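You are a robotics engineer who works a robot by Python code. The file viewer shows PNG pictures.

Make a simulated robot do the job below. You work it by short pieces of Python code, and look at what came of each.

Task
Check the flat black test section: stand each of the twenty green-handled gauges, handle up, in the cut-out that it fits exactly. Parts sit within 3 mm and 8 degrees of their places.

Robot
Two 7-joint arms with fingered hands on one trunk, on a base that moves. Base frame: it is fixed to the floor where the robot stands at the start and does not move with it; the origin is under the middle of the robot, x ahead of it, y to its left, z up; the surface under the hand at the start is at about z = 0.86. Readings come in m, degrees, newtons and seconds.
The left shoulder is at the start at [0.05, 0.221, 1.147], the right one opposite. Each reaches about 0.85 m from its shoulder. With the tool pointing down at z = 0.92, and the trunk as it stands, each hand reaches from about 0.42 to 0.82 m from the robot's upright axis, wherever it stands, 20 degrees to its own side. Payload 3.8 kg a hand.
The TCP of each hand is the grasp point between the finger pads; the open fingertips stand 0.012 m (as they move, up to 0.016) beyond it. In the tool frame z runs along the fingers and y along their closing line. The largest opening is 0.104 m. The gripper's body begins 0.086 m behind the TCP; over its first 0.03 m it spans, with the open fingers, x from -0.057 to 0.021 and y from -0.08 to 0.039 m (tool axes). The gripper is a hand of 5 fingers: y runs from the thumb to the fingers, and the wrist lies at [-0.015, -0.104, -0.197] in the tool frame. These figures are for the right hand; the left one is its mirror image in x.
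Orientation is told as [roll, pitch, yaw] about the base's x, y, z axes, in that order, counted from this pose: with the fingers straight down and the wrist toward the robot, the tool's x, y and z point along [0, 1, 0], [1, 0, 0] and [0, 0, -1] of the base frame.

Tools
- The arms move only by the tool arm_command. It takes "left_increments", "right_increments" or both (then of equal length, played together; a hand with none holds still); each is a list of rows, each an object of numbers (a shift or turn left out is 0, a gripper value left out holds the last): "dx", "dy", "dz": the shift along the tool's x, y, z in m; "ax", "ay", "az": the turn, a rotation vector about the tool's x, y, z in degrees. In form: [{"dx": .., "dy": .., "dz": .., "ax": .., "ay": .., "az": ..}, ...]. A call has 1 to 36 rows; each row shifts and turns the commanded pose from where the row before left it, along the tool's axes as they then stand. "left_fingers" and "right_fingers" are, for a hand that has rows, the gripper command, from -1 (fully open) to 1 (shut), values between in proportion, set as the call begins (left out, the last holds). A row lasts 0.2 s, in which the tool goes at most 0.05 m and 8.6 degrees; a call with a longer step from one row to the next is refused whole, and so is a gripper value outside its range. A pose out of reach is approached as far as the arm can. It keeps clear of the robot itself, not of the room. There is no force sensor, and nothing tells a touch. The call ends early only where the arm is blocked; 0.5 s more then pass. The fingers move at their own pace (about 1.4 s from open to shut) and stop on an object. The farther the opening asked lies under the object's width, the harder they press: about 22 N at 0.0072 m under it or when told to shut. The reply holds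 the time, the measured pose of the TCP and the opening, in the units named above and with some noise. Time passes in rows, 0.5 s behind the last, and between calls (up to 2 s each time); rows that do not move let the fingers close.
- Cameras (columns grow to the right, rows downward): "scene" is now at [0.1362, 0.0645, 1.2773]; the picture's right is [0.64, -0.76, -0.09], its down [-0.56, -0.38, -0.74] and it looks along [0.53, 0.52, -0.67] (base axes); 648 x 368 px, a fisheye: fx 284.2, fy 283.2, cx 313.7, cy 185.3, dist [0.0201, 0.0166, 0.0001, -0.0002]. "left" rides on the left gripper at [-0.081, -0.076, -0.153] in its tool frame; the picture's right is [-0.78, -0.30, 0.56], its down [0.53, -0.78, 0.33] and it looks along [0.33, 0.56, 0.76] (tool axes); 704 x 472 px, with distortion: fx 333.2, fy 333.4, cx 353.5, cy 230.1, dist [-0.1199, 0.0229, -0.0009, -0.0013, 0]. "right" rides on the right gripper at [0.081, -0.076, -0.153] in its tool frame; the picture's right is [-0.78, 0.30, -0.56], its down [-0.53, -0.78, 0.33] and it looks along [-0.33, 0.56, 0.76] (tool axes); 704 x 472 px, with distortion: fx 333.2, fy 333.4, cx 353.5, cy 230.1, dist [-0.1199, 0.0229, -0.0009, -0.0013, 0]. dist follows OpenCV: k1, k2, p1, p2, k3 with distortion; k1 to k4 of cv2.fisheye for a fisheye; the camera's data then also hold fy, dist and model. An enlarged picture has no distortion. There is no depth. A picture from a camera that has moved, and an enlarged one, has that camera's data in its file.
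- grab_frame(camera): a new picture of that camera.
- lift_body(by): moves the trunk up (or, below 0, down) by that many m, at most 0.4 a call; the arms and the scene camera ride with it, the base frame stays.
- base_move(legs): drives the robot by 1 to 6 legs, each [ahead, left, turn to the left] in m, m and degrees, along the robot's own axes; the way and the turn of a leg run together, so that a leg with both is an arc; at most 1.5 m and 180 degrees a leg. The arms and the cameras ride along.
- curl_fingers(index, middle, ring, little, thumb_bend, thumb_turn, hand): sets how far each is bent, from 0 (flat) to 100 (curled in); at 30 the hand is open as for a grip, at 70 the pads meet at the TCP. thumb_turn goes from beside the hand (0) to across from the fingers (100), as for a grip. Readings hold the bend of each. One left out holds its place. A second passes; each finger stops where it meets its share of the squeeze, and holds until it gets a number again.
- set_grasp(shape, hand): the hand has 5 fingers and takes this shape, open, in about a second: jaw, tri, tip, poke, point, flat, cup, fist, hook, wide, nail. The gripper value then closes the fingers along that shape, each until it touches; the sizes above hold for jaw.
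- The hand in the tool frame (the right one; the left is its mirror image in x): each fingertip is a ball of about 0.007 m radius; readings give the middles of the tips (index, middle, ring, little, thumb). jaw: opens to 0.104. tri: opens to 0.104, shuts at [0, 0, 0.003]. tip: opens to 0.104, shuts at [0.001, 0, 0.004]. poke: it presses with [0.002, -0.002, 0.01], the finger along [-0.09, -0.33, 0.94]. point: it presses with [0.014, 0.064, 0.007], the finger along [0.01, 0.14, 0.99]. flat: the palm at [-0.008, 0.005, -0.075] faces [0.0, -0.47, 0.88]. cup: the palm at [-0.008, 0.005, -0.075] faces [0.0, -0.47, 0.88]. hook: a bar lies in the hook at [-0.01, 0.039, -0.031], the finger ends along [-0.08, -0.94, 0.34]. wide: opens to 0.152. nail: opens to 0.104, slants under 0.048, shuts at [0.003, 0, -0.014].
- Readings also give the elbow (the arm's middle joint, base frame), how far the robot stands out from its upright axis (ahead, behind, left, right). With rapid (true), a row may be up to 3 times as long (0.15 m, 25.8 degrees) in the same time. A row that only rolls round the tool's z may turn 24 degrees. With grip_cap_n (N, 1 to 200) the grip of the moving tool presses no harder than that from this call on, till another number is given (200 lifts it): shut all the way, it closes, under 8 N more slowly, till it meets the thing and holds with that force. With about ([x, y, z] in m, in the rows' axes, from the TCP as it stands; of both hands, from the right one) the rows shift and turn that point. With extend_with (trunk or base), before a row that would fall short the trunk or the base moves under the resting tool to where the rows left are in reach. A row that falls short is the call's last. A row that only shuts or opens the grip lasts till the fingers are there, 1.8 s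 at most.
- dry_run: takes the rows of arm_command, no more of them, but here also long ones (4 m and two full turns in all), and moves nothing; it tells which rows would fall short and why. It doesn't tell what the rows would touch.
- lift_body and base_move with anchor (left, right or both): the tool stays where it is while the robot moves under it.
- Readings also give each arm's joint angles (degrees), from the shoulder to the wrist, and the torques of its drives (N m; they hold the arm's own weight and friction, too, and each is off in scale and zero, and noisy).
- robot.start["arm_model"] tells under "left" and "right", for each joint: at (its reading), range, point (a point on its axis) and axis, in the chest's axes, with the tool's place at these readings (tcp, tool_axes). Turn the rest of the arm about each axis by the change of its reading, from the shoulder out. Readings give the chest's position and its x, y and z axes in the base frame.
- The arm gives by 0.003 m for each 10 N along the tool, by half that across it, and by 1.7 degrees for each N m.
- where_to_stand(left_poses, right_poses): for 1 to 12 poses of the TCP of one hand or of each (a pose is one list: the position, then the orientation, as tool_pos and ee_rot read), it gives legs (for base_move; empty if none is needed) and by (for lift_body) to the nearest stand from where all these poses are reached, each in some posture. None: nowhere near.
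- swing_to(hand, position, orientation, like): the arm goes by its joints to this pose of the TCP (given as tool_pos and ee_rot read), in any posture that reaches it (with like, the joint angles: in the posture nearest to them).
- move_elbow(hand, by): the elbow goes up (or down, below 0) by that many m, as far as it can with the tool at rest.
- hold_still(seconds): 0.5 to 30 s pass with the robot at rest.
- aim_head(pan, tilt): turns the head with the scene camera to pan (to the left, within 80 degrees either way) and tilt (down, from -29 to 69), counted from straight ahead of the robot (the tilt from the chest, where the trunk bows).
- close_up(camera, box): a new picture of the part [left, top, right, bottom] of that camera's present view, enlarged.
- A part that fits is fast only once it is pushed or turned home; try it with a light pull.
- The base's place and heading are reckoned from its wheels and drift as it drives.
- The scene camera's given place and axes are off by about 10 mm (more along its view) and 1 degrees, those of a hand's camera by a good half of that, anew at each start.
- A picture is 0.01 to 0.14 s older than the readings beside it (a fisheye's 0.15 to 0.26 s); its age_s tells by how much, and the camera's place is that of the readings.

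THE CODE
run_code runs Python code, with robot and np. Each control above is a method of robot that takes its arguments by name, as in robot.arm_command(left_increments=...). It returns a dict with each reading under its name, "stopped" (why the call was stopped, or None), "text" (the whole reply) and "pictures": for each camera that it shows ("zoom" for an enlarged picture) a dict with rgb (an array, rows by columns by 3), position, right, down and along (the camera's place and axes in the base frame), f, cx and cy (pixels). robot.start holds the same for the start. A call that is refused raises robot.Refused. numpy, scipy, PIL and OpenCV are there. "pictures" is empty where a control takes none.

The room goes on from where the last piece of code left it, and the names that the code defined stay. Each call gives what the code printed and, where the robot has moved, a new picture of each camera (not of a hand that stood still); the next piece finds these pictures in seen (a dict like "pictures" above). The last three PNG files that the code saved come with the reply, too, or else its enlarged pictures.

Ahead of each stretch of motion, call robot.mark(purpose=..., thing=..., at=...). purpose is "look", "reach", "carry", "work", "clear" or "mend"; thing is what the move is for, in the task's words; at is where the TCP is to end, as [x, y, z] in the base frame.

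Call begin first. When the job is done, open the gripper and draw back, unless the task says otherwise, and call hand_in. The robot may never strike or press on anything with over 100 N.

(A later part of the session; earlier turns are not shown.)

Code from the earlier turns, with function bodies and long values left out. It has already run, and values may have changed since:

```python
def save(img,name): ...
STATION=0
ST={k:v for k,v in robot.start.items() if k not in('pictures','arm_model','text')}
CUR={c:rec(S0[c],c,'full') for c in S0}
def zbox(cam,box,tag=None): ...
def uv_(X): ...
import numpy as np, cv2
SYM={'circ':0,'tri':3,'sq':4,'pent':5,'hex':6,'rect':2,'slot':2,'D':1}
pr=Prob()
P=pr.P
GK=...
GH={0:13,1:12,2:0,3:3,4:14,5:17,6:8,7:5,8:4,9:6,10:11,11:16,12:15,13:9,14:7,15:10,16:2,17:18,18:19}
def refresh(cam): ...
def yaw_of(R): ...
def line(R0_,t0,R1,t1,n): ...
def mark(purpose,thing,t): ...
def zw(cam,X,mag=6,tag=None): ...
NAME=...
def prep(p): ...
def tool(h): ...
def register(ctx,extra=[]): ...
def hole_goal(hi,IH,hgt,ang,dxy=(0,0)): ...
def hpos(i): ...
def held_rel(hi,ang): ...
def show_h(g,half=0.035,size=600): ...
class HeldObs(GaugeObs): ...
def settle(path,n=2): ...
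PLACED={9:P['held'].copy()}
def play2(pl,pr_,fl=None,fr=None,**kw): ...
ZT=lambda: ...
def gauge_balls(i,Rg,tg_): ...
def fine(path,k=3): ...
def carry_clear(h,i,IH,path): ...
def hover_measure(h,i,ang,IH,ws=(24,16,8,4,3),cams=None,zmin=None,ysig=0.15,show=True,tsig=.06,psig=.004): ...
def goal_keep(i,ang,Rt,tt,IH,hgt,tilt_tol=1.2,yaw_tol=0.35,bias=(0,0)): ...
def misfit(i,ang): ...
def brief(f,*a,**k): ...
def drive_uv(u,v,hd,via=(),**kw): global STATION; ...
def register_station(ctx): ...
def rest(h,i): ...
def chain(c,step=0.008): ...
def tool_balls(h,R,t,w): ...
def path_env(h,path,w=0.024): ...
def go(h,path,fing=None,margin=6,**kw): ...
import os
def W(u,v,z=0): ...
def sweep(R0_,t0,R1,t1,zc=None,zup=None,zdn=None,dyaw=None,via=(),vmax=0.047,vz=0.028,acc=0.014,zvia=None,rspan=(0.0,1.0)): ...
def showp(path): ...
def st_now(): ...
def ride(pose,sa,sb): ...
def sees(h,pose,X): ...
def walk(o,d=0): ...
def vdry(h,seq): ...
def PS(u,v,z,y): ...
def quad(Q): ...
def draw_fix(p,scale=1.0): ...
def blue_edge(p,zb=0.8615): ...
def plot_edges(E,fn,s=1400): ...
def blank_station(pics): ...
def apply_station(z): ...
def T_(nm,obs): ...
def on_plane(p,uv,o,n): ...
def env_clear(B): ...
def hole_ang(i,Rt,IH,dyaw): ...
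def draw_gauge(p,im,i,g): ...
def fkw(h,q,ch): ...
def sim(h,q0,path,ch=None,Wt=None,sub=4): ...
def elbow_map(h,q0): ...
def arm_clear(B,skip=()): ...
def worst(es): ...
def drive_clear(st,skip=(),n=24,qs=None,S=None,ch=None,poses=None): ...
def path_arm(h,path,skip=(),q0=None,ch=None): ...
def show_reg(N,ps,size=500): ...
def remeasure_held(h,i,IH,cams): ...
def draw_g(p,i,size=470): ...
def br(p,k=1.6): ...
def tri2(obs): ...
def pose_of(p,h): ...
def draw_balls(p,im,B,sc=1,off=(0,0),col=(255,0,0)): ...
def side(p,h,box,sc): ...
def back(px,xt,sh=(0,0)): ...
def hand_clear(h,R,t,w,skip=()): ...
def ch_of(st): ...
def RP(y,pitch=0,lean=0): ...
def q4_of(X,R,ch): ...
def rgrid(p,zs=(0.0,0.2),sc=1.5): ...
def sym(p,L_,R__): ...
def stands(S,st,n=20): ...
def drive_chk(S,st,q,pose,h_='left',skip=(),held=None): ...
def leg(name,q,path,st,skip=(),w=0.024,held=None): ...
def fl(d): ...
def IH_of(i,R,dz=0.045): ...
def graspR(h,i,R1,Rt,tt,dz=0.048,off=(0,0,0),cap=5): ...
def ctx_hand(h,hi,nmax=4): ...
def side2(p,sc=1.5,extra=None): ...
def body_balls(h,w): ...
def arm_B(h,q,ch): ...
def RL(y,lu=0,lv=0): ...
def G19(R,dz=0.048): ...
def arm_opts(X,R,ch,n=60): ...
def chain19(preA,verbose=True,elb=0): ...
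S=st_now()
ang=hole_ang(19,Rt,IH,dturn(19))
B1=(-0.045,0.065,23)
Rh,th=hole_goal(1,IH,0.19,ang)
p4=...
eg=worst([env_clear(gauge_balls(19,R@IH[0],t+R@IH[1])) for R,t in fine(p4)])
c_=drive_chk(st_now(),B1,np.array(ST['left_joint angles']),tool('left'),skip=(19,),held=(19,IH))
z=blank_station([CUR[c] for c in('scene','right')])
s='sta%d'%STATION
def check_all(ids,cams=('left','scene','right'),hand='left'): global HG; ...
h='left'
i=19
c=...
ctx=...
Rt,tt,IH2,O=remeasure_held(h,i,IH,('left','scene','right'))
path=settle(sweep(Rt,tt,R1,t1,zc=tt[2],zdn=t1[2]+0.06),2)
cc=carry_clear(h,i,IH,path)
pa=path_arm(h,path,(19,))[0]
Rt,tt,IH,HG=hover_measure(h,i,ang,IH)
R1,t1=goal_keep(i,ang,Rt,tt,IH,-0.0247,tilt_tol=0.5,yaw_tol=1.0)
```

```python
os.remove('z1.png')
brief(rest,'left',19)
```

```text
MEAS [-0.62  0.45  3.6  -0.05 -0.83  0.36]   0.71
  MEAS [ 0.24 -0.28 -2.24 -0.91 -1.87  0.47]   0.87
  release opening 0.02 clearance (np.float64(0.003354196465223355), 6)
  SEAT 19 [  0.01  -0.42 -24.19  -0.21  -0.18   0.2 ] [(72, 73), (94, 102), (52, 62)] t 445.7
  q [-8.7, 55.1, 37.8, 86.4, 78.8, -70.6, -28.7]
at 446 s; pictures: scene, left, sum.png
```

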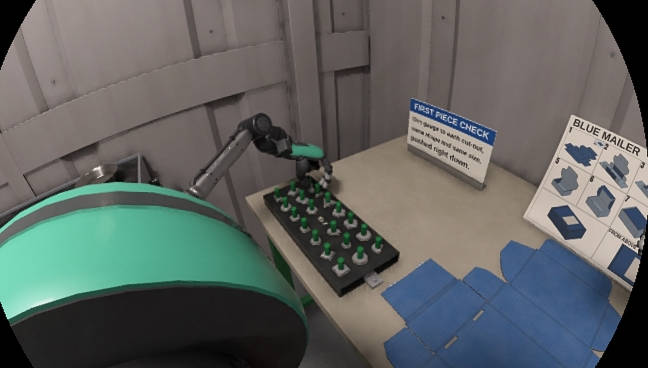

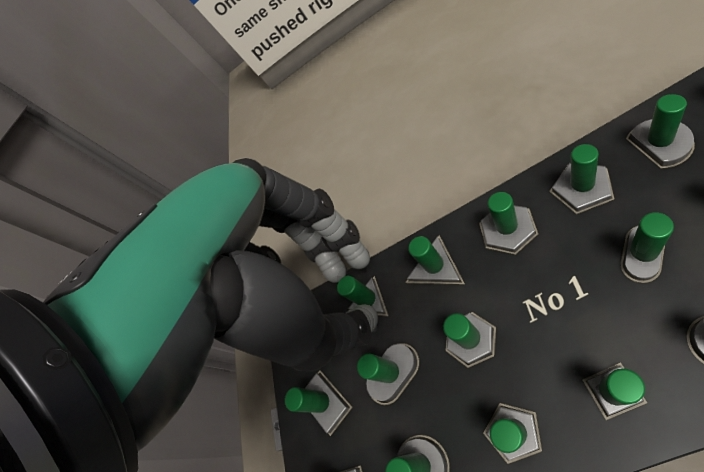

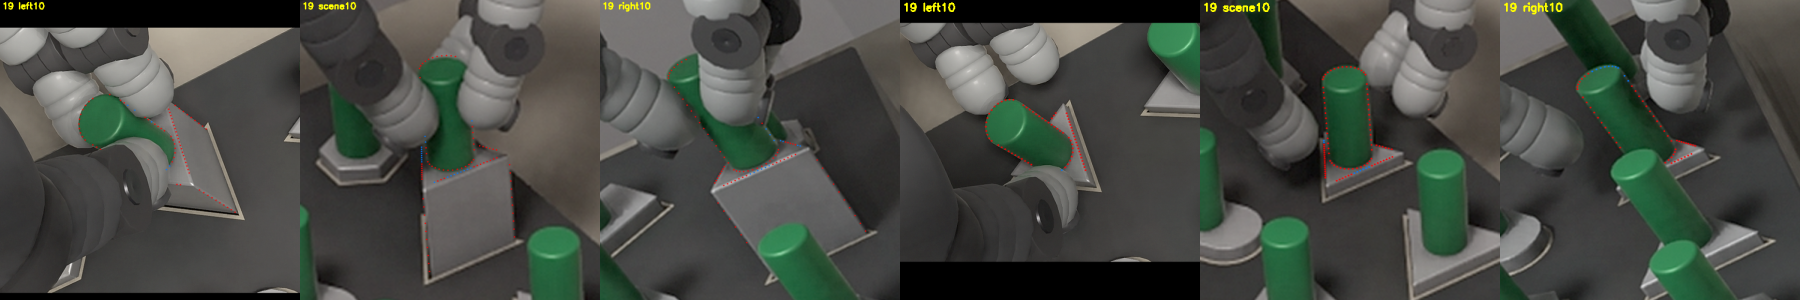

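```python
for f in os.listdir('.'):
    if f.endswith('.png'): os.remove(f)
Rt,tt=tool('left'); t_up=tt+[0,0,0.06]; Rf,tf=RL(5,0,0),W(0.30,0.64,1.12)
pa=line(Rt,tt,Rt,t_up,3); pb=sweep(Rt,t_up,Rf,tf,zc=tf[2],zup=1.05)
S=st_now(); qa=leg('up',ST['left_joint angles'],pa,S,(),w=0.02); qb=leg('back',qa,pb,S,(),w=0.06)
print(min(hand_clear('left',R,t,0.02) for R,t in fine(pa)))
mark('clear',NAME[19],tf); go('left',pa)
r=play2(pb,[tool('right')]*2,fl=-1,fr=-1); print(r and (r['stopped'],r['left_width'],r['right_width'],r['t']))
```

```text
up        3 rows q [ -8.  60.  42.  88.  80. -76. -24.] margin 38 (J6) elbow [-0.06  0.54  1.06] 
      arm {'cab': 80.0, 'gauges': 141.3} hand {'gauges': 3.2, 'plate': 12.4, 'table': 42.4}
  back      9 rows q [ -5.  70.  52. 100.  78. -94.  -6.] margin 20 (J6) elbow [-0.05  0.57  1.11] 
      arm {'cab': 80.7, 'gauges': 199.9} hand {'gauges': 41.1, 'plate': 70.7, 'table': 100.7}
(np.float64(0.003219681970754224), 6)
  left 3 rows t=446.7 stop=None err [-0.1  0.8  0.7] w 0.0213 q [ -8.  59.  42.  89.  80. -76. -24.]
left 9 rows t=449.0 stopped=None err mm [-0.36  0.72 -1.02] deg [ 0.01 -0.51 -0.18] w 0.0972 q [-6.0, 69.6, 52.4, 100.9, 77.9, -93.9, -6.2]
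right 9 rows t=449.0 stopped=None err mm [-0.07  0.1   0.1 ] deg [ 0.   -0.01  0.01] w 0.0995 q [66.0, 43.6, -40.8, 99.8, -78.0, 72.2, -153.7]
(None, 0.0972, 0.0995, 449.0)
at 449 s; pictures: scene, right, left
```

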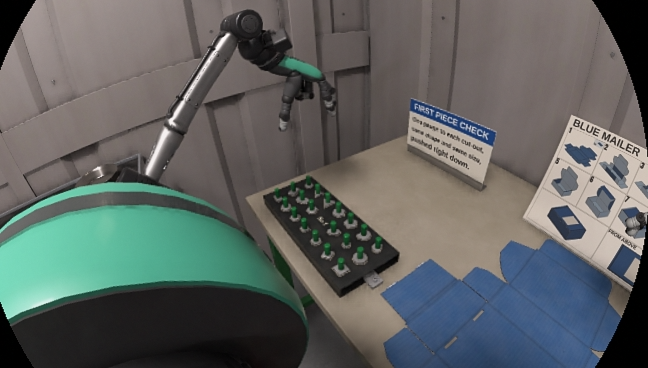

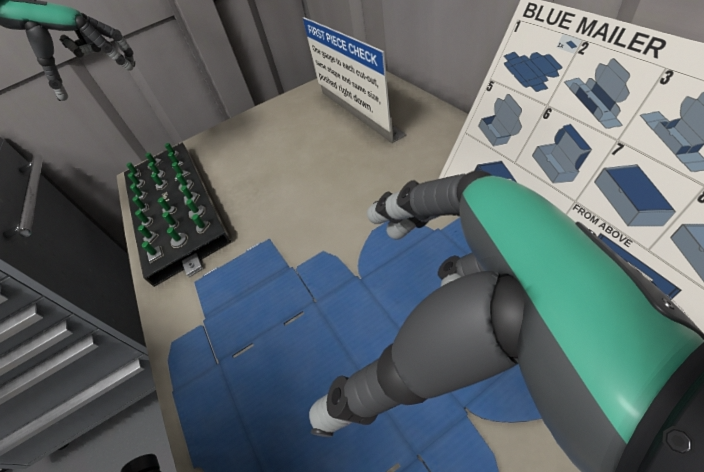

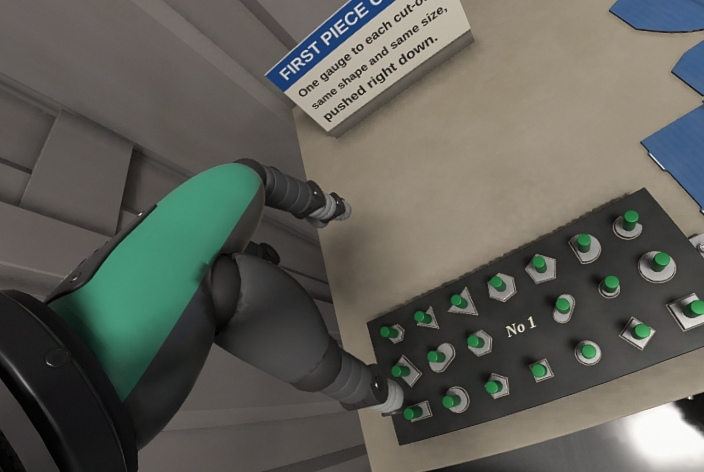

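```python
for c in('scene','left','right'): refresh(c); prep(CUR[c])
CK=check_all(range(20),cams=('scene','right'))
a=zbox('left',[355,260,560,460]); b=zbox('left',[520,180,704,400]); c=zbox('scene',[255,165,410,305])
save(np.hstack([a['rgb'],b['rgb']]),'z1.png'); save(c['rgb'],'z2.png')
print('blank vs start:'); blank_station([CUR[c_] for c_ in('scene',)])
print({i:(np.round(np.array(P['hs%d'%GH[i]])-P['gs%d'%i],4)*1000).tolist() for i in range(20)})
```

```text
reg 0.61 {'scene': 1288, 'right': 513}
 0 small rectangular gauge          [  0.1  -0.1 -24.1   0.8   0.2   0. ] rms 0.59 [('s', 95, 98), ('r', 77, 80)]
 1 largest round gauge              [  0.1   0.3 -24.2   0.   -0.4  -0.3] rms 0.60 [('s', 107, 107), ('r', 106, 106)]
 2 small hexagonal gauge            [ -0.1   0.  -24.1  -1.1  -0.1  -0.1] rms 0.53 [('s', 102, 102), ('r', 65, 66)]
 3 large hexagonal gauge            [ -0.1   0.1 -24.3  -0.1  -0.2  -0.3] rms 0.49 [('s', 106, 106), ('r', 77, 86)]
 4 second largest round gauge       [ -0.1  -0.  -24.2   0.   -0.2  -0.3] rms 0.61 [('s', 104, 104), ('r', 74, 83)]
 5 second smallest round gauge      [  0.4  -0.2 -24.1   0.    0.   -0.2] rms 0.64 [('s', 102, 102), ('r', 95, 96)]
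 6 large oblong gauge               [  0.4   0.3 -24.2  -0.   -0.1  -0.1] rms 0.61 [('s', 102, 104), ('r', 69, 80)]
 7 large D gauge                    [  0.1  -0.3 -24.2  -0.3  -0.   -0.1] rms 0.54 [('s', 102, 102), ('r', 90, 94)]
 8 large pentagonal gauge           [ -0.1   0.  -24.2  -0.2  -0.3  -0.2] rms 0.49 [('s', 107, 107), ('r', 81, 94)]
 9 small D gauge                    [  0.2  -0.6 -24.2  -1.4  -0.3  -0.4] rms 0.72 [('s', 104, 104), ('r', 100, 104)]
10 smallest round gauge             [  0.5  -0.3 -24.1   0.   -0.1  -0.2] rms 0.64 [('s', 96, 97), ('r', 90, 97)]
11 small square gauge               [  0.   -0.  -24.2  -0.3  -0.2  -0.2] rms 0.65 [('s', 97, 97), ('r', 88, 89)]
12 small pentagonal gauge           [  0.1  -0.5 -24.1   0.7  -0.1  -0.2] rms 0.57 [('s', 101, 101), ('r', 82, 87)]
13 medium hexagonal gauge           [  0.2  -0.1 -24.2   1.4   0.1  -0.2] rms 0.59 [('s', 106, 106), ('r', 98, 104)]
14 large rectangular gauge          [ -0.2  -0.2 -24.1  -0.2  -0.   -0.2] rms 0.53 [('s', 104, 104), ('r', 76, 78)]
15 small oblong gauge               [ -0.2   0.  -24.2   0.6  -0.3  -0.4] rms 0.66 [('s', 100, 102), ('r', 88, 93)]
16 large triangular gauge           [ -0.4   0.5 -24.3  -1.    0.4   0.2] rms 0.82 [('s', 98, 104), ('r', 61, 75)]
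17 medium square gauge              [  0.1  -0.1 -24.1  -0.2   0.1  -0.4] rms 0.63 [('s', 101, 101), ('r', 98, 103)]
18 large square gauge               [  0.1  -0.2 -24.1  -0.   -0.1  -0.1] rms 0.58 [('s', 104, 104), ('r', 107, 107)]
19 small triangular gauge           [  0.   -0.2 -24.2  -0.5   0.3   0.2] rms 0.60 [('s', 80, 103), ('r', 53, 63)]
blank vs start:
blank fit [ 0.9 -0.3] mm 0.1 deg; n 196 of 223 rms 1.09 mm
{0: [0.8, 0.8], 1: [0.9], 2: [0.8], 3: [0.8], 4: [0.9], 5: [0.9], 6: [0.9, 0.9], 7: [1.0, 0.8], 8: [0.8], 9: [0.8, 0.6], 10: [0.9], 11: [0.8], 12: [0.8], 13: [0.8], 14: [0.8, 0.8], 15: [0.8, 0.9], 16: [0.9], 17: [0.9], 18: [0.9], 19: [0.8]}
at 466 s; pictures: z1.png, z2.png
```

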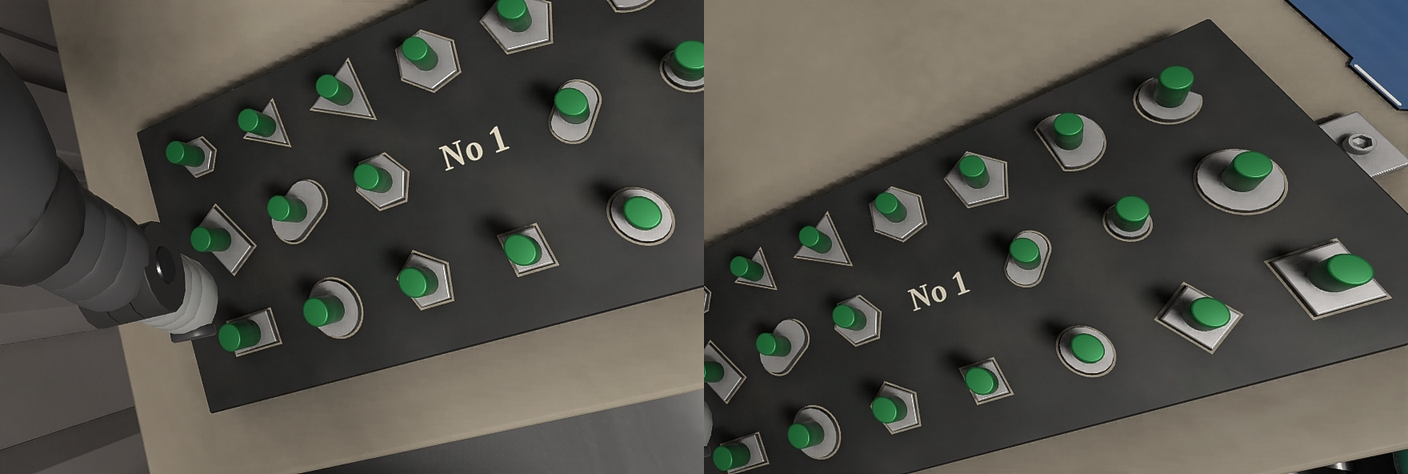

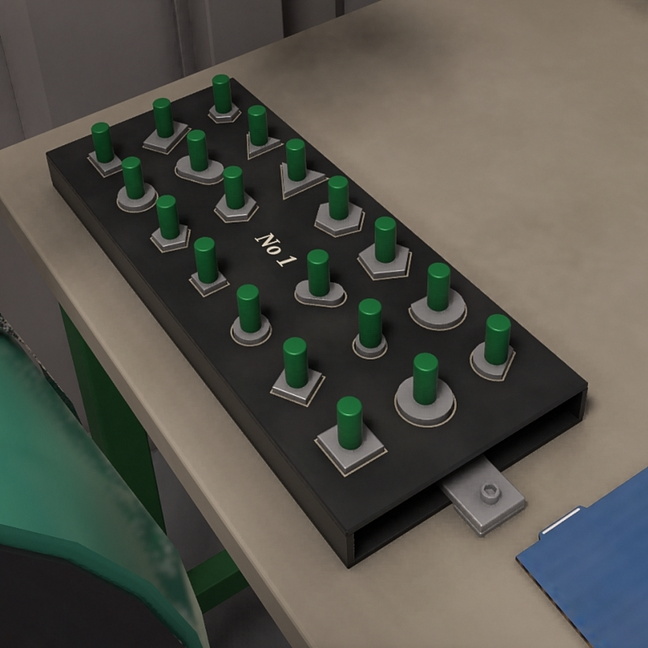

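Request:
hand_in()

```text
Handed in.
```

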